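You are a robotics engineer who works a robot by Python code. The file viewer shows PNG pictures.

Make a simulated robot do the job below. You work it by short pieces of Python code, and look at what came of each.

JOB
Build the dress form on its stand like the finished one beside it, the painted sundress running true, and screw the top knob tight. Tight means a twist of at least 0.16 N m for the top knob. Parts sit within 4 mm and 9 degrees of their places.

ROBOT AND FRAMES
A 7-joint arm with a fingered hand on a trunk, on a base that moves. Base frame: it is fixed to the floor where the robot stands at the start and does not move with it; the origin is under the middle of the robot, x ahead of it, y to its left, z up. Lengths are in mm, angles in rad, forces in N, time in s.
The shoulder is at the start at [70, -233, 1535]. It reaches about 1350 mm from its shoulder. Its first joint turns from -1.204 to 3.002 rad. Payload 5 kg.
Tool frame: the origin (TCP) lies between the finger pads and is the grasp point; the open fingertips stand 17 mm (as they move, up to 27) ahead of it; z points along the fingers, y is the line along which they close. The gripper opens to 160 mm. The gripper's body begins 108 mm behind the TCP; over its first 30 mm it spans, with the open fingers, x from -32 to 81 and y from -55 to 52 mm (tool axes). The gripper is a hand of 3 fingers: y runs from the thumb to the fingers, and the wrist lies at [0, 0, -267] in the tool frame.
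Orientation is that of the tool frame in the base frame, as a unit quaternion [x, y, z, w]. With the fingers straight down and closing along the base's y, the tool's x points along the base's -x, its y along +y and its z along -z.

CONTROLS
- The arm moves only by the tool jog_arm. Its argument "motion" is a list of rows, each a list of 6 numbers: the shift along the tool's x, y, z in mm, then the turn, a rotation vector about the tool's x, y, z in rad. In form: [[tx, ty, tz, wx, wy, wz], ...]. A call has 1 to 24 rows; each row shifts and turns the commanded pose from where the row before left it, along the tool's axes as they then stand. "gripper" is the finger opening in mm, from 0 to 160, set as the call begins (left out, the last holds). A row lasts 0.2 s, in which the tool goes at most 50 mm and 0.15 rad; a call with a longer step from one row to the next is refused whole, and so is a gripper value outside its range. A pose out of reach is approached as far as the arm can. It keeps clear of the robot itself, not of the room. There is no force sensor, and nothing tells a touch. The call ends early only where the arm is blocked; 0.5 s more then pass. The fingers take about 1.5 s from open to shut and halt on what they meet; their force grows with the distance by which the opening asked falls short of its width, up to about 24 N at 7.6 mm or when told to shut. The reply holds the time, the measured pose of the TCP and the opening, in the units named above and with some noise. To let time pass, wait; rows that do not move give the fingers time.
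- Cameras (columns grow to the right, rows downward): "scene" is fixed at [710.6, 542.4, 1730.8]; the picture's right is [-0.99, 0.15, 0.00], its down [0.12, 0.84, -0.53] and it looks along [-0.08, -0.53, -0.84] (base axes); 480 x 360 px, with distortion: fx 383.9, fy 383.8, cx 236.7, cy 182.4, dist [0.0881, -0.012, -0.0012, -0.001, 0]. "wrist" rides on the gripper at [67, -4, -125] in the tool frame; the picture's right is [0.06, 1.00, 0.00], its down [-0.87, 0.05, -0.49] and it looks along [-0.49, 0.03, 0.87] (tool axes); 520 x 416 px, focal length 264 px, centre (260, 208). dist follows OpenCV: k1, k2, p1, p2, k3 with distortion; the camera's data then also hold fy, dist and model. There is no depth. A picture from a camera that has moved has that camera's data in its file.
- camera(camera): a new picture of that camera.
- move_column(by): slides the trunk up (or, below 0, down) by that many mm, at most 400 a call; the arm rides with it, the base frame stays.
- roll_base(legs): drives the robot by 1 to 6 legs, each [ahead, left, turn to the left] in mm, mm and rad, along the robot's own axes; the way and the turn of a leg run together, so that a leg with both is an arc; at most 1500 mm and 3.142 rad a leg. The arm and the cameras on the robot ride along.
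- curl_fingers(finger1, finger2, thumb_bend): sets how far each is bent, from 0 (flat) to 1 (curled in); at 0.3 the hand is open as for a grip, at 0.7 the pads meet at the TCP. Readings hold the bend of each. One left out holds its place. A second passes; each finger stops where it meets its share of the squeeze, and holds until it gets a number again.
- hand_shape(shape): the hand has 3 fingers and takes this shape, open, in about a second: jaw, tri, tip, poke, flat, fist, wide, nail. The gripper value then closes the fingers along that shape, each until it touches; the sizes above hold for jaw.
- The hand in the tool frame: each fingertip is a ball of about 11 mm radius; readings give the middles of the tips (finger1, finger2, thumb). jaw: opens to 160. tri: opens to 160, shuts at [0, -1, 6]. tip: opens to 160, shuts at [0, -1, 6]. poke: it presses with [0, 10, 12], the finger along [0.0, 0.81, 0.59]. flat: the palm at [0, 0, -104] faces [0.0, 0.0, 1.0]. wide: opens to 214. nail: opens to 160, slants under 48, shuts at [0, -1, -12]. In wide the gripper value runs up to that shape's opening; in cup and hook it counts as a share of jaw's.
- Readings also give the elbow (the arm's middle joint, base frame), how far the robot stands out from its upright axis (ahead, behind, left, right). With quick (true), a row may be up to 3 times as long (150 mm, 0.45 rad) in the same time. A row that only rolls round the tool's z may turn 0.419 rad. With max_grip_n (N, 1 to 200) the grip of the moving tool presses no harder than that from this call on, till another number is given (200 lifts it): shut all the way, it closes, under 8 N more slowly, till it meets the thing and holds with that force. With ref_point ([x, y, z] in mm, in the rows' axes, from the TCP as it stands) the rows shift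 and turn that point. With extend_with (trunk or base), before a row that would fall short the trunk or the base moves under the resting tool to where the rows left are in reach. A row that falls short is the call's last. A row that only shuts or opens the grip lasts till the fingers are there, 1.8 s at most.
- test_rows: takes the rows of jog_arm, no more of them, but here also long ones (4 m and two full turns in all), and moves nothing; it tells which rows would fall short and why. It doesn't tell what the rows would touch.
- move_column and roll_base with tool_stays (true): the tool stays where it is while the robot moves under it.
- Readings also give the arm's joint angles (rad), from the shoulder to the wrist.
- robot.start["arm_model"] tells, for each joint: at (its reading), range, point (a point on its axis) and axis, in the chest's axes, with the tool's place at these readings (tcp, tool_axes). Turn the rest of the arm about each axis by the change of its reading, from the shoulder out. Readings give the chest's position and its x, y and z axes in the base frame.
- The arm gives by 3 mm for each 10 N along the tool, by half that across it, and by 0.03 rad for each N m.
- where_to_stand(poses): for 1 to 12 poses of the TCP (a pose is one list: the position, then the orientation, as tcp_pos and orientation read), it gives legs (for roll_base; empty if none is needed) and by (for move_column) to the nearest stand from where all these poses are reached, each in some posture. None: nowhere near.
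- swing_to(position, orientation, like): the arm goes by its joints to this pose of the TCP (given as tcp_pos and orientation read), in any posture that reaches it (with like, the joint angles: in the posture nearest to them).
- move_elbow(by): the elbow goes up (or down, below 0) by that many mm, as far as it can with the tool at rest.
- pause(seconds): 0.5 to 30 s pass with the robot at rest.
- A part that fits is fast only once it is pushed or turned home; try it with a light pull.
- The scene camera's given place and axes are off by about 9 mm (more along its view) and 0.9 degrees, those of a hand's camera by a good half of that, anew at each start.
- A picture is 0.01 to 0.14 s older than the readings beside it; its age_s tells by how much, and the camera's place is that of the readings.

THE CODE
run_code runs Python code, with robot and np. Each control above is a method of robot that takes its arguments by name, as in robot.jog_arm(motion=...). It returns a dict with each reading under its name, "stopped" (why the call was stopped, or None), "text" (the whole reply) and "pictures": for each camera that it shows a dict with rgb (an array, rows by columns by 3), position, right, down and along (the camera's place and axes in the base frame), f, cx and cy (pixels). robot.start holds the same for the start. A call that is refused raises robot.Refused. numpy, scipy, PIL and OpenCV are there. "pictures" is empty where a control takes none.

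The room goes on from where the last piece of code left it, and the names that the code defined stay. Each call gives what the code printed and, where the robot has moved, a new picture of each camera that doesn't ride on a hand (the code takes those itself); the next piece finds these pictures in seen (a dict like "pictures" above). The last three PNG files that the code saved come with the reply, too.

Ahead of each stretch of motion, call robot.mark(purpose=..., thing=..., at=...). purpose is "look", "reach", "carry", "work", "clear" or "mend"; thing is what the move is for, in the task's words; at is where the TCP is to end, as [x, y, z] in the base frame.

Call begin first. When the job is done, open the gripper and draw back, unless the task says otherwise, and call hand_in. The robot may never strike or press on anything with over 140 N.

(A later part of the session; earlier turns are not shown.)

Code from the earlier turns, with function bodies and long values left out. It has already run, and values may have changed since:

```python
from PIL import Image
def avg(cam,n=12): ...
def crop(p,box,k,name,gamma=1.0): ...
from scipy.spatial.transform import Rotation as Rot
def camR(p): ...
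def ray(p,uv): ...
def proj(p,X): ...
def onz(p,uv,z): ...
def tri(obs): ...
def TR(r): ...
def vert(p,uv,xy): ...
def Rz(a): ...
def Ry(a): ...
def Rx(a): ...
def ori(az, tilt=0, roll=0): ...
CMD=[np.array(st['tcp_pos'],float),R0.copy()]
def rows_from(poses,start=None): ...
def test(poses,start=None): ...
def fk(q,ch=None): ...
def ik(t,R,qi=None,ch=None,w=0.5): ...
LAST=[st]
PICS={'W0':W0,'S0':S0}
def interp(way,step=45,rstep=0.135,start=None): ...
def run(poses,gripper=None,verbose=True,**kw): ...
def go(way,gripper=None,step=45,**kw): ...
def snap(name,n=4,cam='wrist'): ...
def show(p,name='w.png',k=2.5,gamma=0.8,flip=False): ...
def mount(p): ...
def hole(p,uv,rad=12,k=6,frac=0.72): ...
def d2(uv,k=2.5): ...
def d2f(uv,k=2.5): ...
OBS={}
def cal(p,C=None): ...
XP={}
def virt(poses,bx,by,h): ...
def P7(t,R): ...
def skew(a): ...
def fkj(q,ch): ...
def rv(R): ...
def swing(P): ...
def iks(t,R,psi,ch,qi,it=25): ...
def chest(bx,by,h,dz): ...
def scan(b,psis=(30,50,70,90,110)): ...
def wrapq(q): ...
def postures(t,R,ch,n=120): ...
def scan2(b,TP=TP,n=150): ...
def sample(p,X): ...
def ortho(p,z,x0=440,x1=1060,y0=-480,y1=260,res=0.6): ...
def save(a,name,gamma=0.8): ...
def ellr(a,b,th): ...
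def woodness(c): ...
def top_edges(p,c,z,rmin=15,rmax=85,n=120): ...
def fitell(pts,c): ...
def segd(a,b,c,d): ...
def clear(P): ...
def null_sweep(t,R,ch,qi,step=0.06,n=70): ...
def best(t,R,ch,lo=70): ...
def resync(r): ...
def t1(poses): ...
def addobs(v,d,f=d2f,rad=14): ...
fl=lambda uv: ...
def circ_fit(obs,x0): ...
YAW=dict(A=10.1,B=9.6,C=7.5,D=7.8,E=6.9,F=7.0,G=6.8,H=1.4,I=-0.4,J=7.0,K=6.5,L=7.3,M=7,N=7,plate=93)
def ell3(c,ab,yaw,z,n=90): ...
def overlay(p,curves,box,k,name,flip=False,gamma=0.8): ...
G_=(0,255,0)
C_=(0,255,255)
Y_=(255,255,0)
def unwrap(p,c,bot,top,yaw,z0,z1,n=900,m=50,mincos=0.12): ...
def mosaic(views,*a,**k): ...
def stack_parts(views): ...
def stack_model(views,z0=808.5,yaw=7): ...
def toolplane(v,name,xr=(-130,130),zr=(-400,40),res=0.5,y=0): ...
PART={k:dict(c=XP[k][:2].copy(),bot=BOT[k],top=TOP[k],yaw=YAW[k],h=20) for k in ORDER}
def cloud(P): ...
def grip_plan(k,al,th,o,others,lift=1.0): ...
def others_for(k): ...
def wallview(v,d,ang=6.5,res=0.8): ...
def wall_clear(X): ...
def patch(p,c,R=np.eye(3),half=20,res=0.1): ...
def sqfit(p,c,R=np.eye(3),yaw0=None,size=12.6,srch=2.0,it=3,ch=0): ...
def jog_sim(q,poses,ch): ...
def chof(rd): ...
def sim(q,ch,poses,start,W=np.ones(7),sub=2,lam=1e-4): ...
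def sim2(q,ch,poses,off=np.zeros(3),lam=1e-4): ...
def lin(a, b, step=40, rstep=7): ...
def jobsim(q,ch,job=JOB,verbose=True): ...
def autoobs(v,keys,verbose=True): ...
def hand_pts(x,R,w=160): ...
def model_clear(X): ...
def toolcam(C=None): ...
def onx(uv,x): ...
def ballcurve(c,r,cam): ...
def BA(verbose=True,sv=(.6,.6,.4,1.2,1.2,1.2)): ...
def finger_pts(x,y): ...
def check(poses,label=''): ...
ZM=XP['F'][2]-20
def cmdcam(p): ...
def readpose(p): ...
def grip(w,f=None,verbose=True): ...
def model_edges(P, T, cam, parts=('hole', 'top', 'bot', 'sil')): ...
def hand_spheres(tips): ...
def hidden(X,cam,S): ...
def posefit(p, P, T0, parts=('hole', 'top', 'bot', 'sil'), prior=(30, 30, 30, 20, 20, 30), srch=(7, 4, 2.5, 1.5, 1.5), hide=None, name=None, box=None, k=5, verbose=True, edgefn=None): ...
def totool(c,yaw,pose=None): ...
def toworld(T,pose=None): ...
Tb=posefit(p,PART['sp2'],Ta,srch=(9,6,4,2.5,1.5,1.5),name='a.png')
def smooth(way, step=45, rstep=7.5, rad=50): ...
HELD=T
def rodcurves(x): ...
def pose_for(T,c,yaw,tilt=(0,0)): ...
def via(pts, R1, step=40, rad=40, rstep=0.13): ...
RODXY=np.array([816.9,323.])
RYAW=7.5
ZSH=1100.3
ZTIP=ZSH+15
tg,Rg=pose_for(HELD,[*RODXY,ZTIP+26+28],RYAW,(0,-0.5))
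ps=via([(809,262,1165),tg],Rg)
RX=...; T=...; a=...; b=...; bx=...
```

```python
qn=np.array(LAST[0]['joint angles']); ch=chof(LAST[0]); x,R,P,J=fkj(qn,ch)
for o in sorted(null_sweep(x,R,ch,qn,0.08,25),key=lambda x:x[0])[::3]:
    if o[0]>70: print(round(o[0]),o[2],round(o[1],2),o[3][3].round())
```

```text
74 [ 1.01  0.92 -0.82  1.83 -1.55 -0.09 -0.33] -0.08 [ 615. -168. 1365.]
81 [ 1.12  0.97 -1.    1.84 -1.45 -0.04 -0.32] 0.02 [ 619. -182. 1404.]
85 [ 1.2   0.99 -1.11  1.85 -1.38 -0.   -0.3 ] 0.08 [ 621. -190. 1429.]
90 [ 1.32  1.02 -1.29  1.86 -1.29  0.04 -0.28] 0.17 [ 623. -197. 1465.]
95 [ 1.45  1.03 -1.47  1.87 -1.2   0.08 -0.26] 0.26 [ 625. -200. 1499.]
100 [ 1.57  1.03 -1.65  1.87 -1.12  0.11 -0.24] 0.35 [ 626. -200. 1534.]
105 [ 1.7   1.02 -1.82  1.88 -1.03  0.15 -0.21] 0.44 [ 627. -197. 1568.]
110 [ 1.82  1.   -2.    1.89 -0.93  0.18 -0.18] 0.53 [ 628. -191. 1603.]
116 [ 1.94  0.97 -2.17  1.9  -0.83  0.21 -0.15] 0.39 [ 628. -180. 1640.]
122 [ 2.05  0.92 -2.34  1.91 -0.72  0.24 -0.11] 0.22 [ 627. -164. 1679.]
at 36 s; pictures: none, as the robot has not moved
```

```python
r=robot.move_elbow(by=180); LAST[0]=r; print(r['text']); print(TR(r)[0]-CMD[0],np.degrees(rv(TR(r)[1]@CMD[1].T)))
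p=snap('P15',6); print(readpose(p)[0]-CMD[0], readpose(PICS['P14'])[0]-CMD[0])
T=posefit(p,PART['sp2'],HELD); print(toworld(T),T[0])
a=crop(p['rgb'][::-1,::-1],bx,12,None,0.7); b=overlay(cmdcam(p),rodcurves(RX),bx,12,None,True,0.7)
Image.fromarray(np.hstack([a,b])).save('b.png')
```

```text
time_s: 38.4
tcp_pos: [819.4, 324.4, 1168.6]
orientation: [-0.661, 0.722, 0.15, 0.136]
width: 20.2
shape: jaw
bend: [0.65, 0.66, 0.65]
fingertips: [[15.2, 21.6, 4.6], [-14.3, 18.0, 5.8], [-0.1, -20.2, 4.8]]
joint angles: [1.77, 1.012, -1.925, 1.887, -0.974, 0.166, -0.195]
elbow: [627.2, -187.9, 1591.1]
trunk travel left (down, up): [-926.0, 14.0]
robot x, y, heading: [1.5, 300.0, 0.39]
stands out: [835.0, 280.0, 280.0, 793.0]
chest position: [9.8, 295.9, 1538.3]
chest axes: [[0.9258, 0.3781, -0.0041], [-0.3781, 0.9258, 0.0051], [0.0057, -0.0032, 1.0]]
[-0.78  1.96 -1.22] [-0.1  -0.06 -0.09]
[-0.15  1.22 -2.88] [ 0.23  3.36 -2.86]
fit dx [ 0.81 -0.06 -0.    0.55  1.58  1.19] sd [0.04 0.19 0.19 0.18 0.22 1.02] n 122 medres {np.str_('hole'): 0.22, np.str_('sil'): 0.42, np.str_('top'): 0.12, np.str_('bot'): 0.07}
(array([ 817.71,  323.04, 1169.3 ]), np.float64(8.712004582582441), array([ 1.64, -0.82])) [-0.13  2.49  0.72]
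at 38 s; pictures: scene, b.png
```

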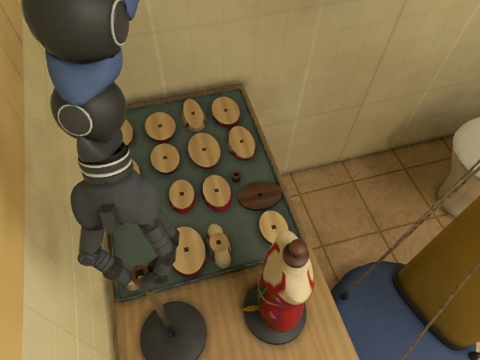

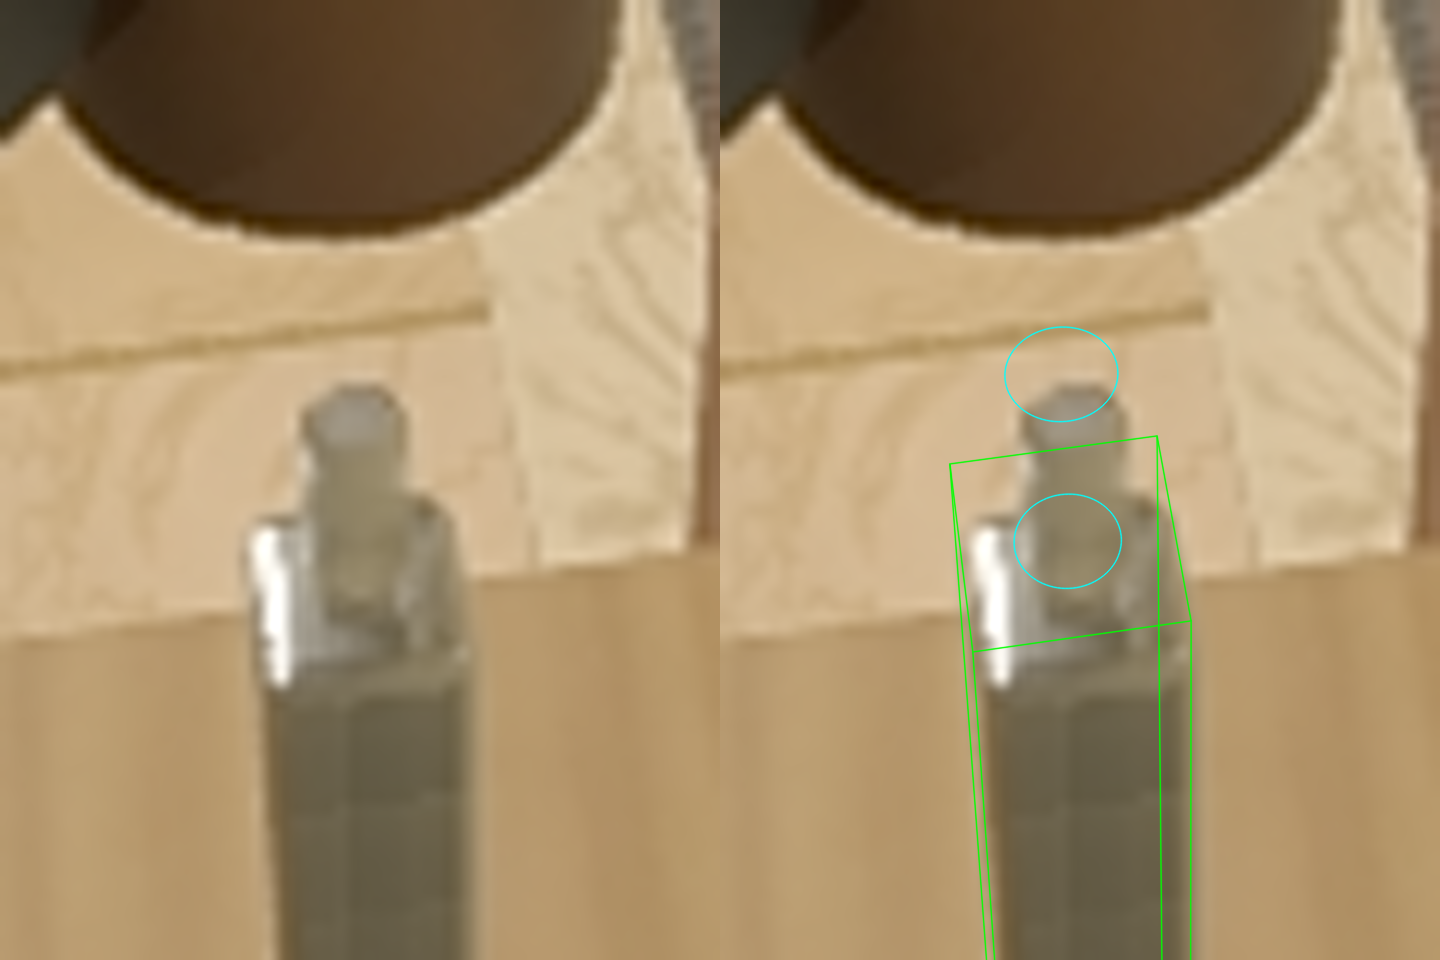

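```python
def bestpose(p,wc=0.0):
    t1_,R1=readpose(p); t2,R2=TR(p['read']); t=(t1_+t2)/2; R=R1@Rot.from_rotvec(rv(R1.T@R2)/2).as_matrix()
    tc_,Rc=p['cmd']; return t*(1-wc)+tc_*wc, R@Rot.from_rotvec(rv(R.T@Rc)*max(wc,0.4)).as_matrix()
def posecam(p,pose):
    t,R=pose; tc=toolcam(); q=dict(p); q['position']=t+R@tc['position']; q['right'],q['down'],q['along']=(R@camR(tc)).T; return q
def bc(v,wc=0.0): return posecam(PICS[v],bestpose(PICS[v],wc))
cz=lambda u,v,box,k:fl((np.array([u,v])+.5)/k-.5+box[:2])
b13=np.array((255,95)); b14=np.array((225,255))
tipo=[(bc('P13',.4),cz(368,131,b13,18)),(bc('P14'),cz(356,440,b14,12)),(bc('P15'),cz(355,429,b14,12))]
sho=[(bc('P13',.4),cz(350,462,b13,18)),(bc('P14'),cz(360,600,b14,12)),(bc('P15'),cz(358,590,b14,12))]
print(tri(tipo),tri(sho))
print(tri(tipo+[(cal('P4'),fl((356.7,88.7)))]),tri(sho+[(cal('P4'),fl((355.9,96.5))),(cal('S0'),(147,285.6))]))
print('base',tri([(bc('P13',.4),cz(345,620,np.array((242,310)),18)),(cal('P9'),OBS[('P9','rodbase')]),(cal('P4'),OBS[('P4','rodbase')]),(cal('P6'),OBS[('P6','rodbase')])]))
for v in('P13','P14','P15'): print(v,bestpose(PICS[v])[0]-PICS[v]['cmd'][0])
```

```text
(array([ 817.32,  320.09, 1115.16]), [0.43603946930613907, 0.5971857556677914, 0.35257047109806405]) (array([ 817.3 ,  320.68, 1100.02]), [0.24095891189927526, 0.5640094721929091, 0.4255186872737908])
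(array([ 817.31,  321.63, 1113.86]), [1.0244886968803022, 0.5617009673827651, 0.8344546580183022, 0.714102941505157]) (array([ 816.9 ,  321.69, 1098.83]), [0.9267976446109762, 0.8418580319745459, 0.5804901221555676, 1.2997520497016555, 1.4087870440171035])
base (array([818.35, 322.56, 738.41]), [1.4307731327692466, 1.090150705730063, 1.5601538319943096, 0.7234386104779291])
P13 [-0.03 -0.45 -1.09]
P14 [ 0.12  3.26 -2.39]
P15 [-0.46  1.59 -2.05]
at 38 s; pictures: none, as the robot has not moved
```

```python
HELD=T; RODXY=np.array([817.3,320.7]); ZSH=1099.8; ZTIP=1115
ERR=np.array([-0.2,2.1,-2.2])
tg,Rg=pose_for(HELD,[*RODXY,ZSH+26+9],RYAW,(0,-0.5)); tg=tg-ERR
robot.mark(purpose='carry',thing='spacer',at=[818,320,765])
r=go([(tg+[0,0,14],Rg,20),(tg,Rg,8)]); p=snap('P16',6)
pose=bestpose(p); print('err',pose[0]-CMD[0])
T=posefit(p,PART['sp2'],HELD); print(toworld(T,pose),T[0])
RX=np.array([*RODXY,ZSH,7.5,12,0,0]); bx=(215,200,295,320)
a=crop(p['rgb'][::-1,::-1],bx,8,None,0.6); b=overlay(posecam(p,pose),rodcurves(RX),bx,8,None,True,0.6)
Image.fromarray(np.hstack([a,b])).save('b.png')
S=snap('S16',8,'scene'); crop(S,(120,255,180,315),14,'a.png',0.6);
```

```text
t 40.2 tcp [ 819.1  319.7 1137. ] err [-0.85  1.75 -0.59] rot [-0.34  0.29  0.19] w 20.2 q [1.728, 1.016, -1.932, 1.894, -0.944, 0.098, -0.199] elbow [625.7, -192.3, 1574.2] None
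err [-0.52  1.91 -1.32]
fit dx [-0.01 -0.15  0.11 -0.04  0.01 -0.07] sd [0.05 0.2  0.2  0.19 0.26 1.09] n 122 medres {np.str_('hole'): 0.24, np.str_('sil'): 0.65, np.str_('top'): 0.12, np.str_('bot'): 0.15}
(array([ 816.98,  320.36, 1135.8 ]), np.float64(7.521923039474529), array([ 0.19, -0.22])) [-0.04  2.47  0.56]
at 40 s; pictures: scene, b.png, a.png
```

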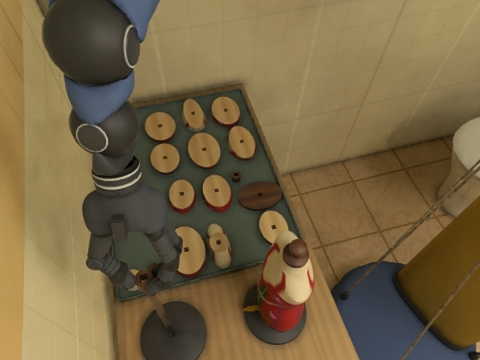

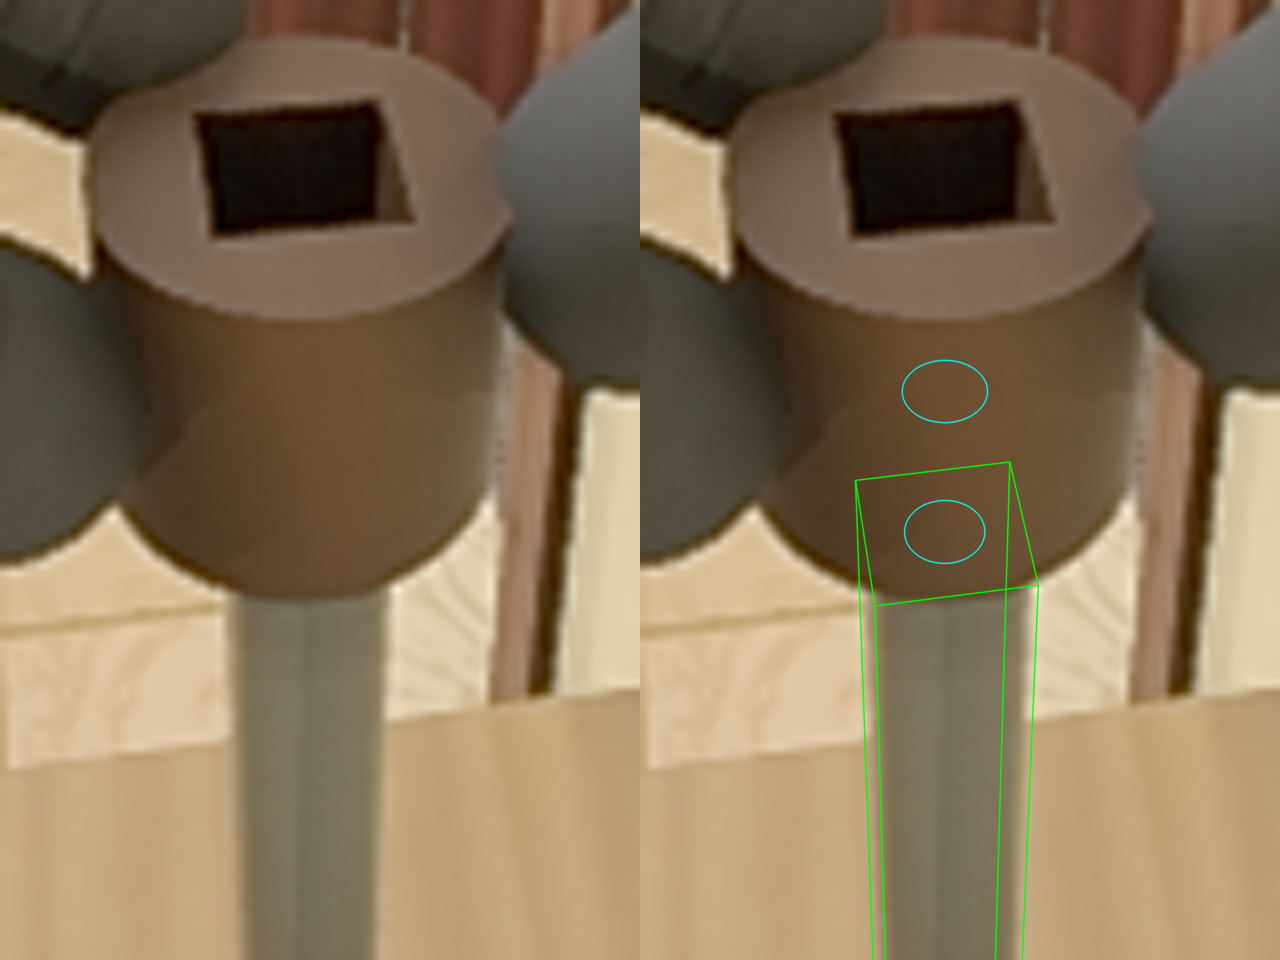

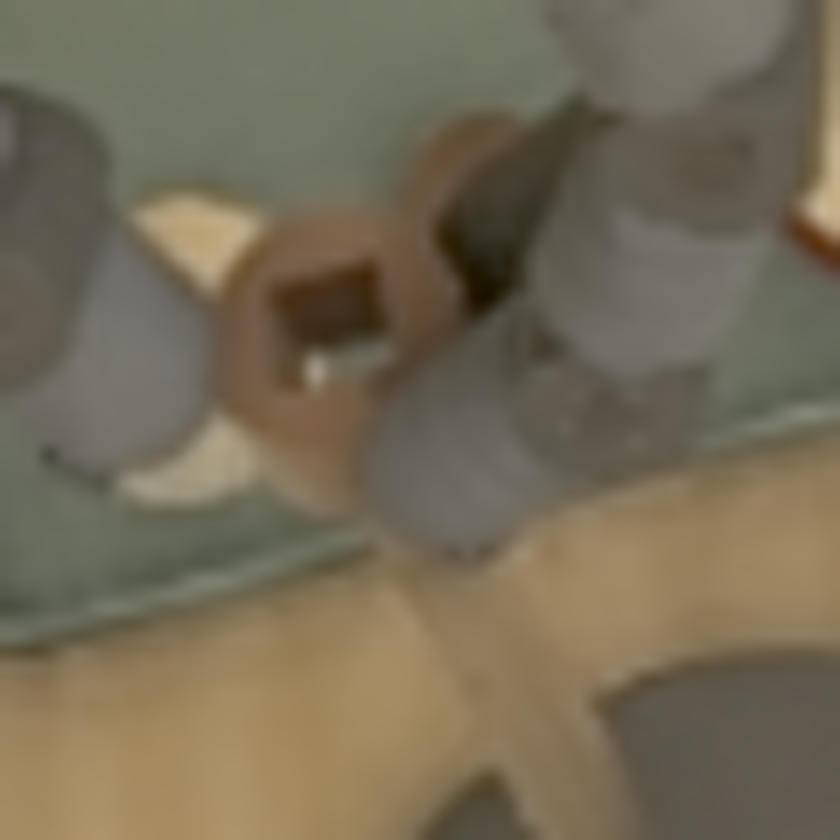

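```python
r=go([(CMD[0]+[0.3,0.3,-7],None,7),(CMD[0]+[0.3,0.3,-15],None,2.7)]); p=snap('P17',6)
pose=bestpose(p); print('err',pose[0]-CMD[0],r['fingertips'])
T=posefit(p,PART['sp2'],HELD); print(toworld(T,pose),T[0])
a=crop(p['rgb'][::-1,::-1],bx,8,None,0.6); b=overlay(posecam(p,pose),rodcurves(RX),bx,8,None,True,0.6)
Image.fromarray(np.hstack([a,b])).save('b.png')
```

```text
t 41.7 tcp [ 820.2  321.6 1122.1] err [-0.05  3.35 -0.49] rot [-0.34  0.29  0.19] w 20.3 q [1.735, 1.009, -1.962, 1.888, -0.918, 0.096, -0.201] elbow [633.7, -191.0, 1573.6] None
err [-0.13  2.51 -1.01] [[15.2, 21.6, 4.6], [-14.3, 18.0, 5.8], [-0.5, -20.6, 3.6]]
fit dx [-0.19 -0.16  0.12  1.06 -0.49 -0.  ] sd [0.05 0.2  0.2  0.19 0.26 0.95] n 123 medres {np.str_('hole'): 0.19, np.str_('sil'): 0.72, np.str_('top'): 0.15, np.str_('bot'): 0.17}
(array([ 817.5 ,  321.22, 1121.11]), np.float64(7.5992681259558825), array([-0.17, -1.39])) [0.01 2.65 0.54]
at 42 s; pictures: scene, b.png
```

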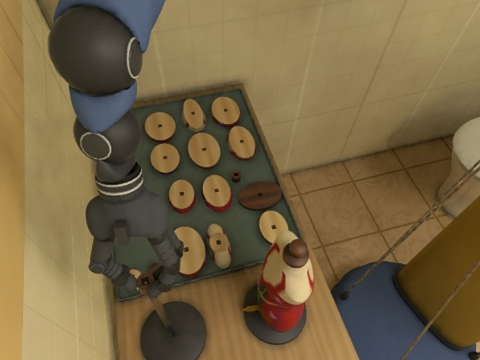

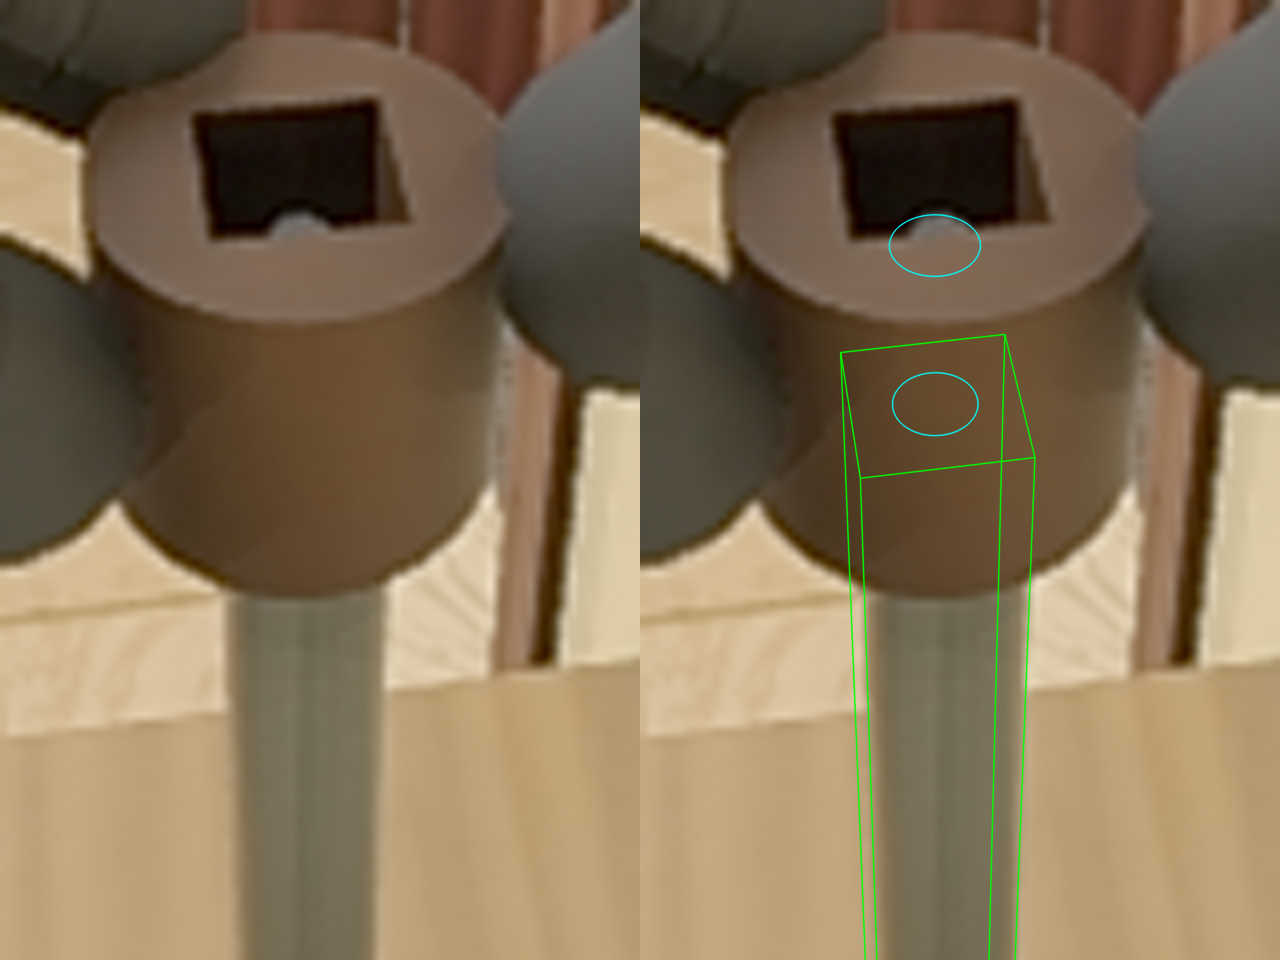

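```python
def about(pose,ptool,dR,shift):
    t,R=pose; c=t+R@ptool; R2=R@dR; return c+np.array(shift)-R2@ptool,R2
def lean_of(R): return np.degrees(np.arccos(-R[2,2]))
ctr=T[0]+T[1]@np.array([0,0,-10]); t2,R2=about(CMD,ctr,Ry(-3.4),[0,0,-85]); print(lean_of(CMD[1]),lean_of(R2))
def rod_gap(pose,rod=None):
    t,R=pose; rod=RODXY if rod is None else rod; out=[]
    for pt in([-50,0,-122],[-33,0,-105]):
        X=t+R@np.array(pt); d=-R[:2,0]/np.linalg.norm(R[:2,0]); out.append((rod-X[:2])@d-6.5)
    return np.round(out,1)
print(rod_gap((t2+ERR,R2)))
ps=interp([(CMD[0]+[0,0,-20],None,10),(t2,R2,17)])
r=run(ps); p=snap('P18',4); pose=bestpose(p); print('err',pose[0]-CMD[0],r['fingertips'])
T=posefit(p,PART['sp2'],HELD,parts=('top','bot','sil')); print(toworld(T,pose),T[0])
show(p,'a.png',flip=True)
tb=CMD[0]+[0.3,0.6,(739+26+3)-toworld(T,pose)[0][2]]
check(interp([(tb,None,35)]))
```

```text
23.19403794624136 26.59320504875576
[ 4.1 11.7]
t 43.3 tcp [ 819.6  319.9 1035.9] err [-0.58  2.27 -1.64] rot [-0.26 -0.06  0.26] w 20.3 q [1.58, 1.018, -1.969, 1.841, -0.752, 0.037, -0.297] elbow [630.7, -191.4, 1525.7] None
err [-0.53  2.6  -1.85] [[15.2, 21.6, 4.6], [-14.3, 18.0, 5.8], [0.3, -21.1, 3.8]]
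fit dx [-0.11 -1.1   1.04 -0.92 -0.2  19.28] sd [0.15 0.83 0.76 0.32 0.27 3.12] n 81 medres {np.str_('top'): 0.15, np.str_('sil'): 0.15, np.str_('bot'): 0.11}
(array([ 817.24,  319.74, 1036.08]), np.float64(26.812332050274946), array([-0.84, -2.93])) [ 0.48  2.35 -0.66]
 n 8 err 0.0 arm clear [115. 133.  54.] hand-model 128 swing 112..119 marg [1.43 1.23 0.52 0.71 0.76 1.97 2.54] qend [ 1.23  0.83 -2.04  1.49 -0.42  0.04 -0.46]
    every row is in reach
at 43 s; pictures: scene, a.png
```

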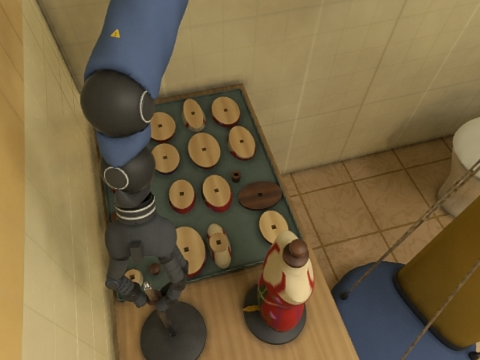

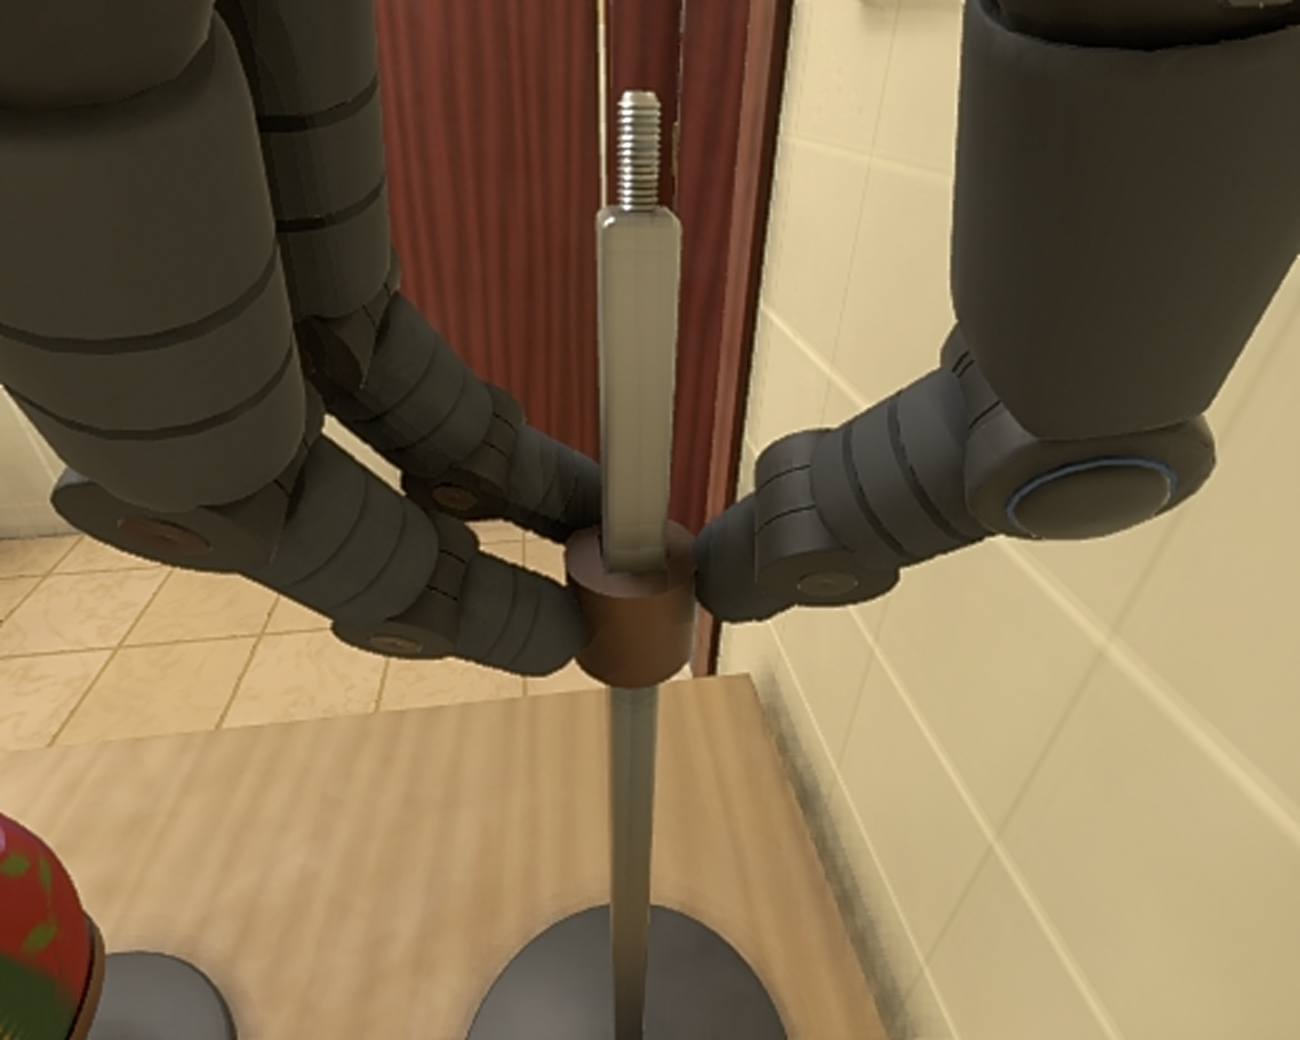

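```python
r=go([(tb+[0,0,12],None,25),(tb,None,6)]); p=snap('P19',4); pose=bestpose(p); print('err',pose[0]-CMD[0],r['fingertips'])
T=posefit(p,PART['sp2'],HELD,parts=('top','bot','sil')); print(toworld(T,pose),T[0])
show(p,'a.png',flip=True)
S=snap('S19',4,'scene')
```

```text
t 46.4 tcp [818.6 320.1 768.8] err [-1.88  1.87 -0.66] rot [-0.17  0.02  0.28] w 20.7 q [1.243, 0.833, -2.059, 1.497, -0.41, 0.035, -0.459] elbow [646.8, -111.3, 1386.2] None
err [-1.36  2.05 -0.59] [[15.2, 21.6, 4.6], [-14.3, 18.0, 5.8], [0.5, -20.4, 3.2]]
fit dx [-0.29 -0.93  1.25 -1.25 -0.3  39.78] sd [0.23 1.42 1.26 0.57 0.45 6.13] n 78 medres {np.str_('top'): 0.15, np.str_('sil'): 0.57, np.str_('bot'): 0.11}
(array([816.52, 319.93, 769.49]), np.float64(47.32726867871126), array([-1.17, -2.86])) [ 0.28  2.57 -0.81]
at 46 s; pictures: scene, a.png
```

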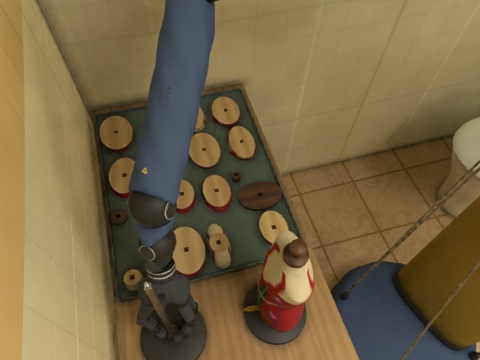

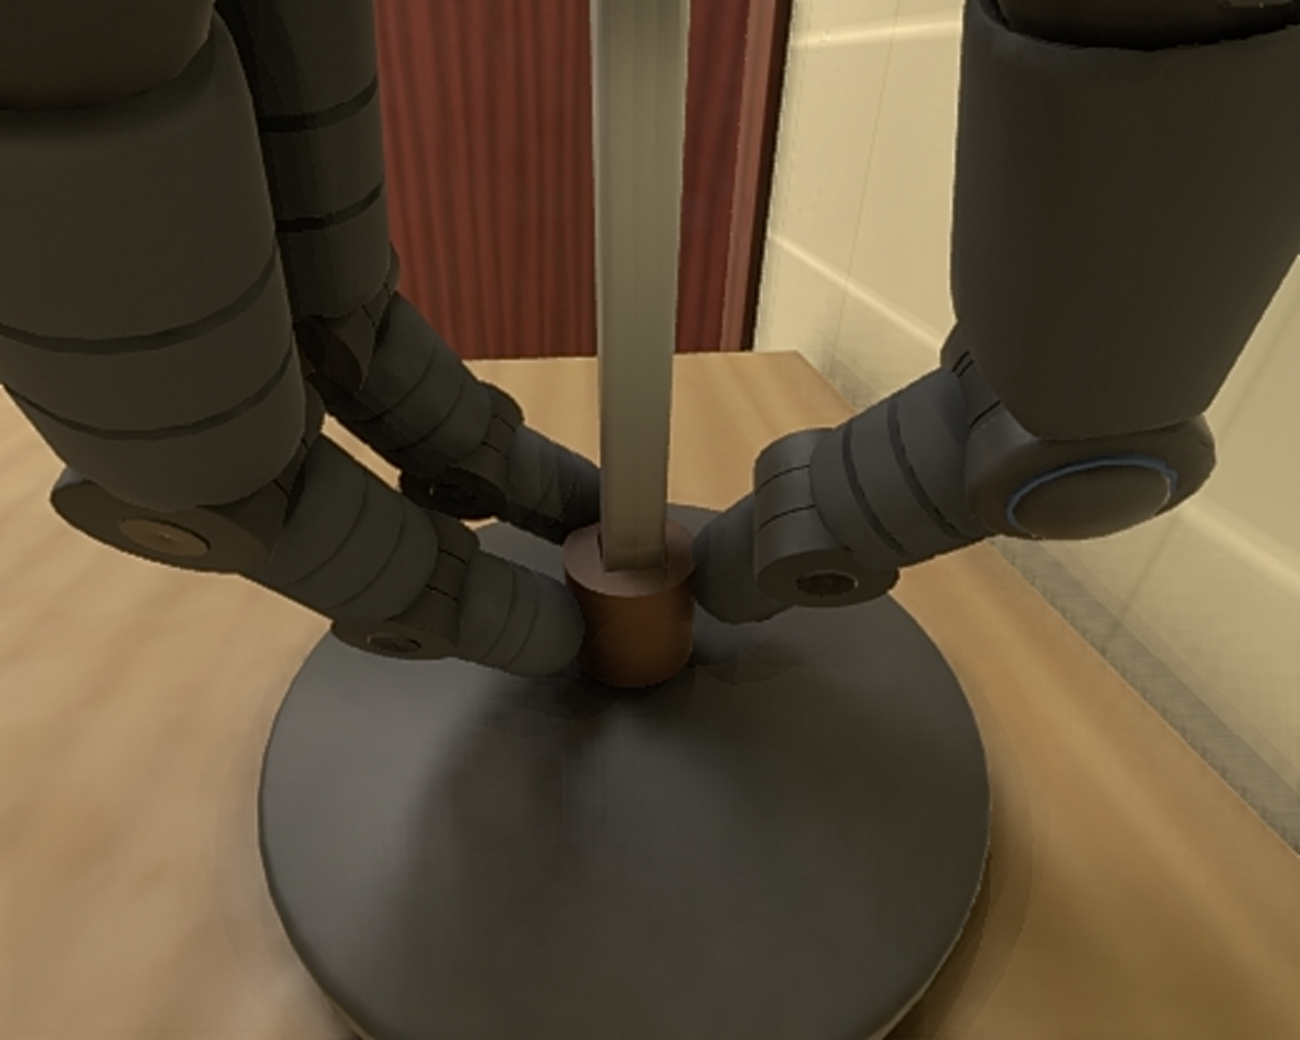

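```python
robot.mark(purpose='clear',thing='spacer',at=[812,250,820])
r=robot.hand_shape(shape='nail'); LAST[0]=r; print(r['width'],r['fingertips'],TR(r)[0]-CMD[0])
p=snap('P20',3); show(p,'a.png',flip=True)
ERR=np.array([-0.7,2.2,-1.3])
CMD[0]=CMD[0]+ERR; print(np.degrees(rv(bestpose(p)[1]@CMD[1].T)))
# pointer outline
for v in('P9','P10a'): pass
save(np.hstack([patch(cal('P9'),XP['ptr']+[4,-33,0],half=55,res=0.15),patch(cal('P8'),XP['ptr']+[4,-33,0],half=55,res=0.15)]),'b.png',0.7)
def azt(R):
    return np.degrees(np.arctan2(-R[1,0],-R[0,0])),lean_of(R)
print(azt(CMD[1]),XP['ptr'])
```

```text
149.1 [[15.9, 81.9, 8.7], [-15.4, 84.3, 8.6], [-0.5, -89.1, 6.2]] [-0.88  0.57 -1.56]
[-0.11  0.07  0.15]
(np.float64(84.002431132454), np.float64(26.59320504875576)) [868.05  29.55 731.42]
at 47 s; pictures: scene, a.png, b.png
```

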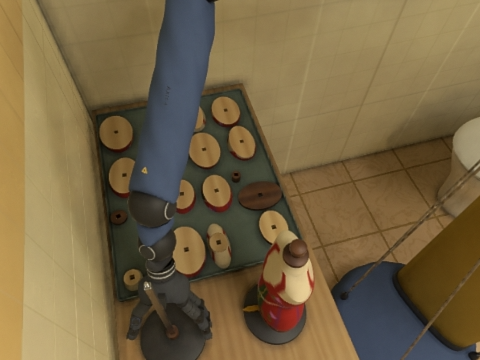

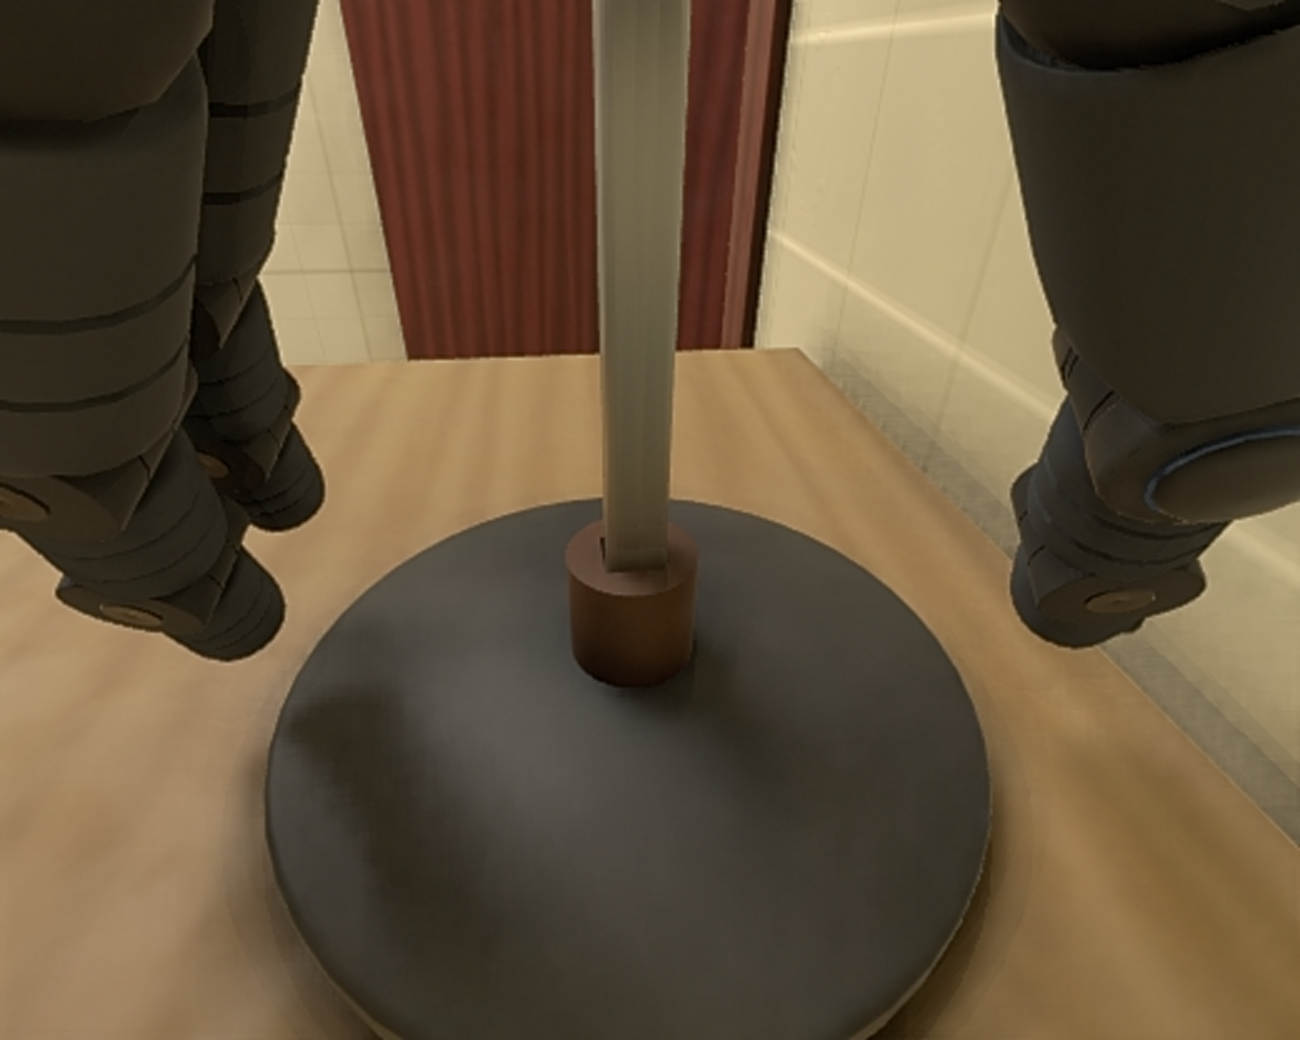

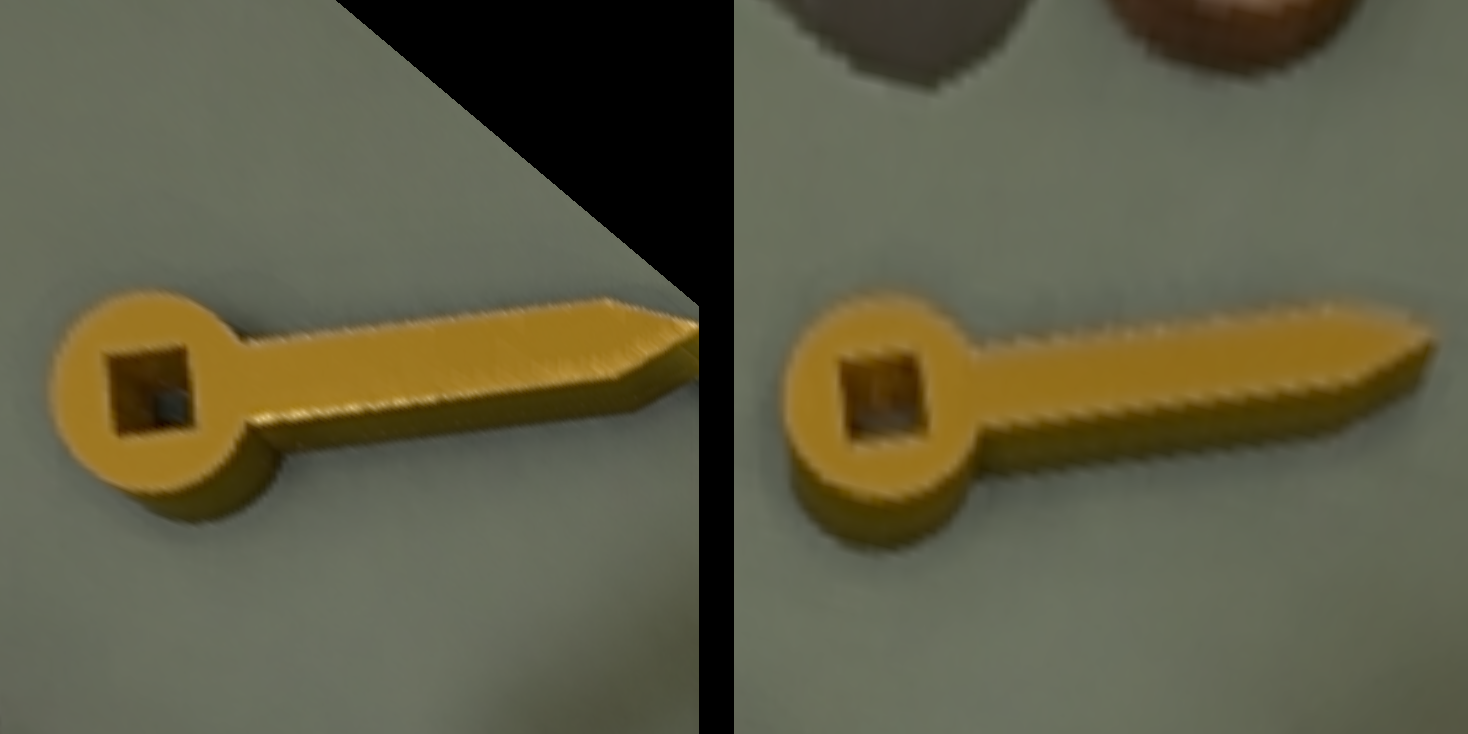

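```python
PYAW=6.6; d=np.array([np.cos(np.radians(PYAW-90)),np.sin(np.radians(PYAW-90)),0]); GP=XP['ptr']+47*d
az,th=azt(CMD[1])
ps=smooth([(CMD[0],az,th),((812,235,815),az-3,th-3,40),((850,90,850),0,8,60),((GP[0],GP[1],785),PYAW-90,0)])
if check(ps):
    robot.mark(purpose='reach',thing='pointer',at=[float(GP[0]),float(GP[1]),730])
    r=run(ps,gripper=24); print(r['fingertips']); p=snap('P21',4); show(p,'a.png',flip=True); print(bestpose(p)[0]-CMD[0])
    S=snap('S21',6,'scene'); crop(S,(90,110,200,250),7,'b.png',0.6)
```

```text
n 25 err 0.0 arm clear [ 79. 137.  73.] hand-model 127 swing 118..121 marg [1.66 1.27 0.49 0.81 0.47 1.69 0.9 ] qend [ 1.11  1.06 -1.72  1.33 -0.98 -0.09  2.11]
    every row is in reach
t 50.5 tcp [848.7  96.6 840.7] err [ 1.01 -0.5   1.17] rot [-0.25  0.04  0.01] w 23.9 q [1.299, 1.044, -1.923, 1.642, -0.894, -0.311, 0.904] elbow [609.1, -209.7, 1438.5] None
t 53.4 tcp [874.6 -17.3 785.8] err [ 1.15 -0.17  0.8 ] rot [-0.17  0.15 -0.11] w 23.8 q [1.094, 1.058, -1.696, 1.332, -0.991, -0.106, 2.105] elbow [584.2, -224.3, 1390.9] None
[[14.9, 22.6, -11.4], [-14.9, 23.0, -11.2], [0.2, -24.2, -13.4]]
[ 0.71 -0.66  0.67]
at 53 s; pictures: scene, a.png, b.png
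```

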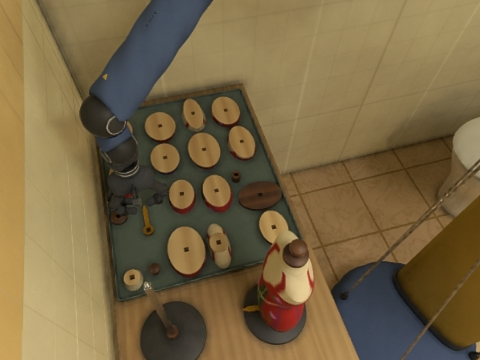

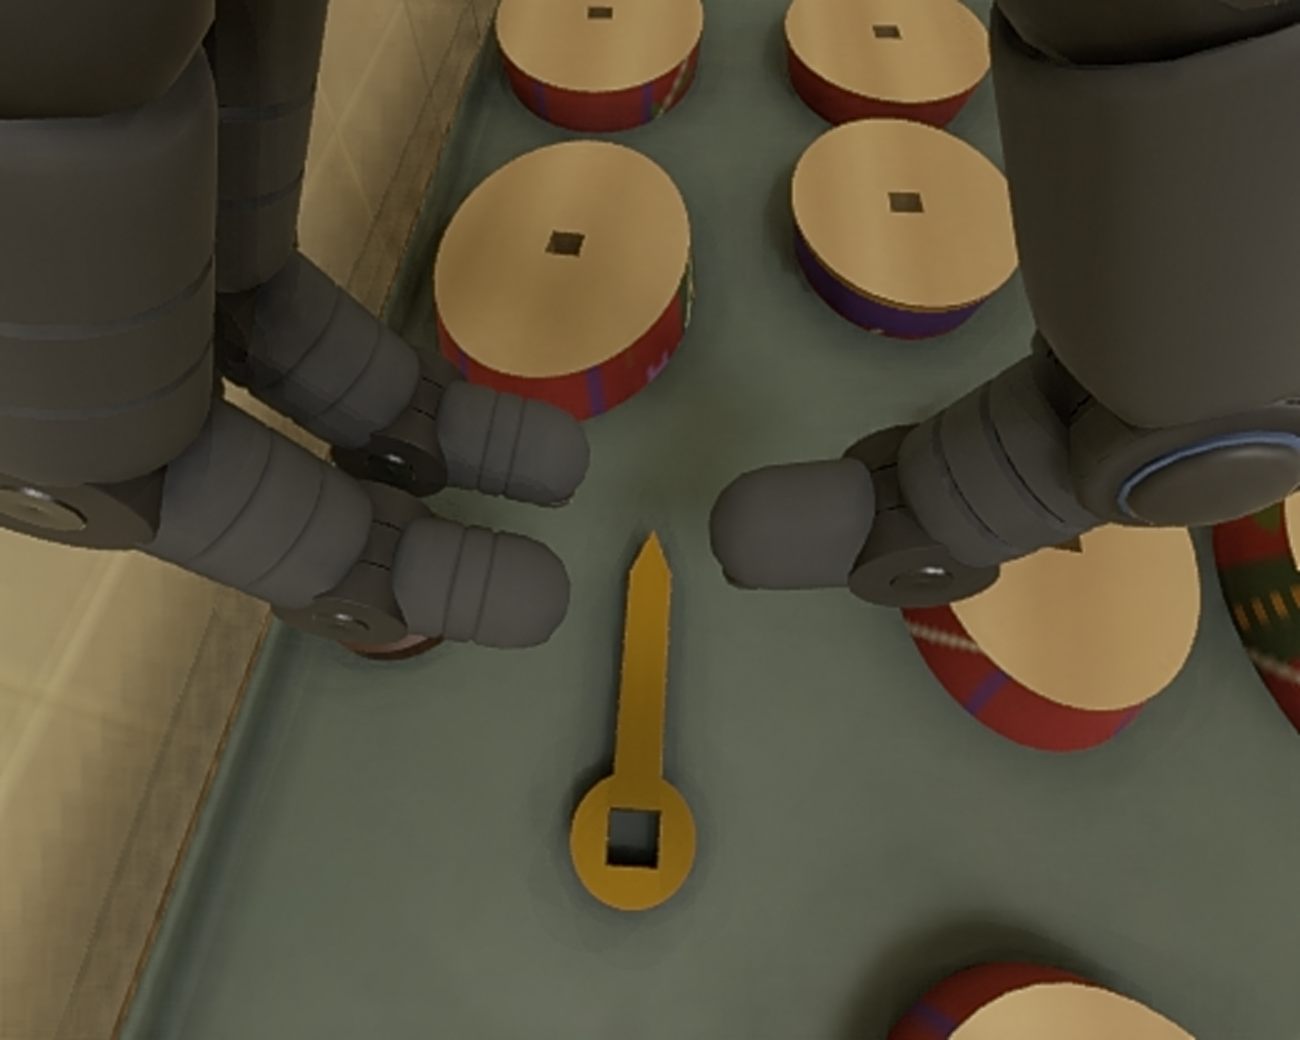

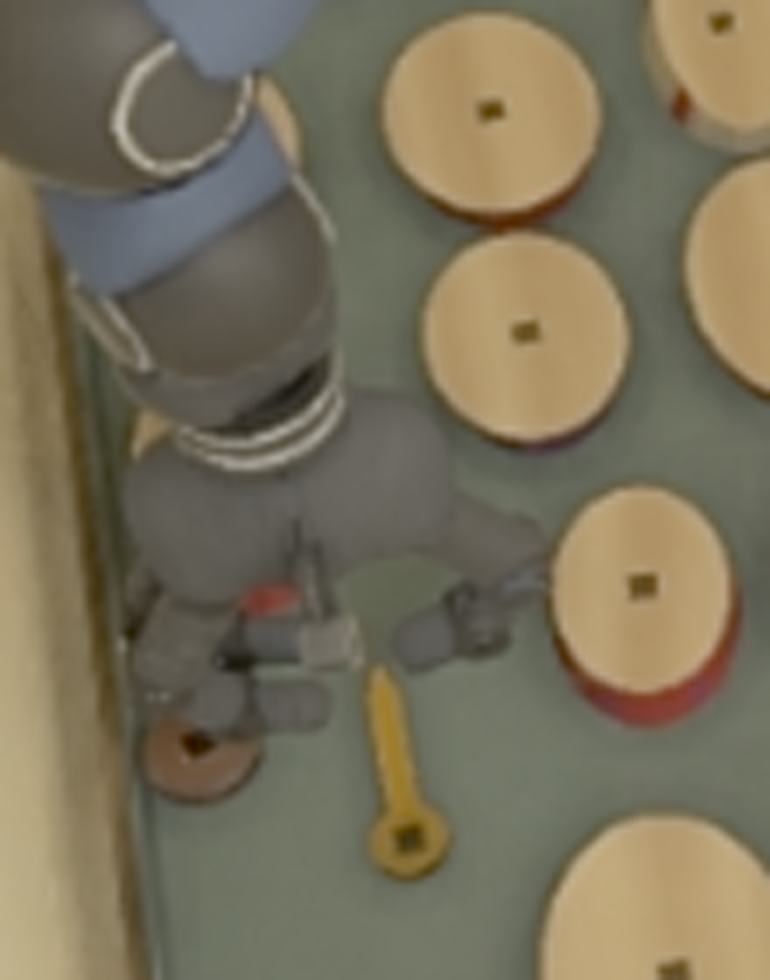

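```python
tc=toolcam()
print('f1 dist',onx(d2f((345,618)),27),'f2',onx(d2f((390,458)),-3),'th',onx(d2f((925,573)),13),'edge pts',onx(d2f((272,610)),27),onx(d2f((345,648)),27),onx(d2f((404,625)),27))
p=PICS['P21']; pc=cmdcam(p)
for k in('ptr','H','E','A','B'):
    c_,y,sz,e=sqfit(pc,XP[k],yaw0=YAW.get(k,7),srch=3); print(k,c_-XP[k],y,sz,e)
q=dict(tc,rgb=p['rgb']); a=overlay(q,[(ballcurve(c,11,tc),G_) for c in LAST[0]['fingertips']],(100,150,420,290),4,'a.png',True,0.55)
c8=cal('P8'); cv=[(ell3(XP['cap'],(24,24),0,ZM),C_),(ell3(XP['cap'],(24,24),0,ZM+7),G_),(ell3(XP['cap'],(10,10),0,ZM+12),Y_)]
Image.fromarray(np.hstack([crop(c8['rgb'][::-1,::-1],(208,232,256,270),14,None,0.6),overlay(c8,cv,(208,232,256,270),14,None,True,0.6)])).save('b.png')
t,R=CMD; print('cap in tool',R.T@(XP['cap']-t))
```

```text
f1 dist [ 27.    44.15 -24.47] f2 [ -3.    44.94 -24.57] th [ 13.   -46.72 -23.95] edge pts [ 27.    54.91 -25.97] [27.   50.38 -8.99] [ 27.    35.38 -22.99]
ptr [-1.    2.08  0.  ] 7.603873391434336 12.434600744840424 0.09925707289755867
H [-1.65  3.44  0.  ] 3.24355149452071 12.426238534631949 0.2315892922965227
E [-0.71  3.92  0.  ] 8.40979966979125 12.316739314044485 0.16444549967029545
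A [-1.72  4.8   0.  ] 11.818006263811725 11.867724587008468 0.3260482675287285
B [-0.65  4.58  0.  ] 10.02741692811265 12.245171359146099 0.1515290653261719
cap in tool [-17.19  75.22  49.71]
at 53 s; pictures: a.png, b.png
```

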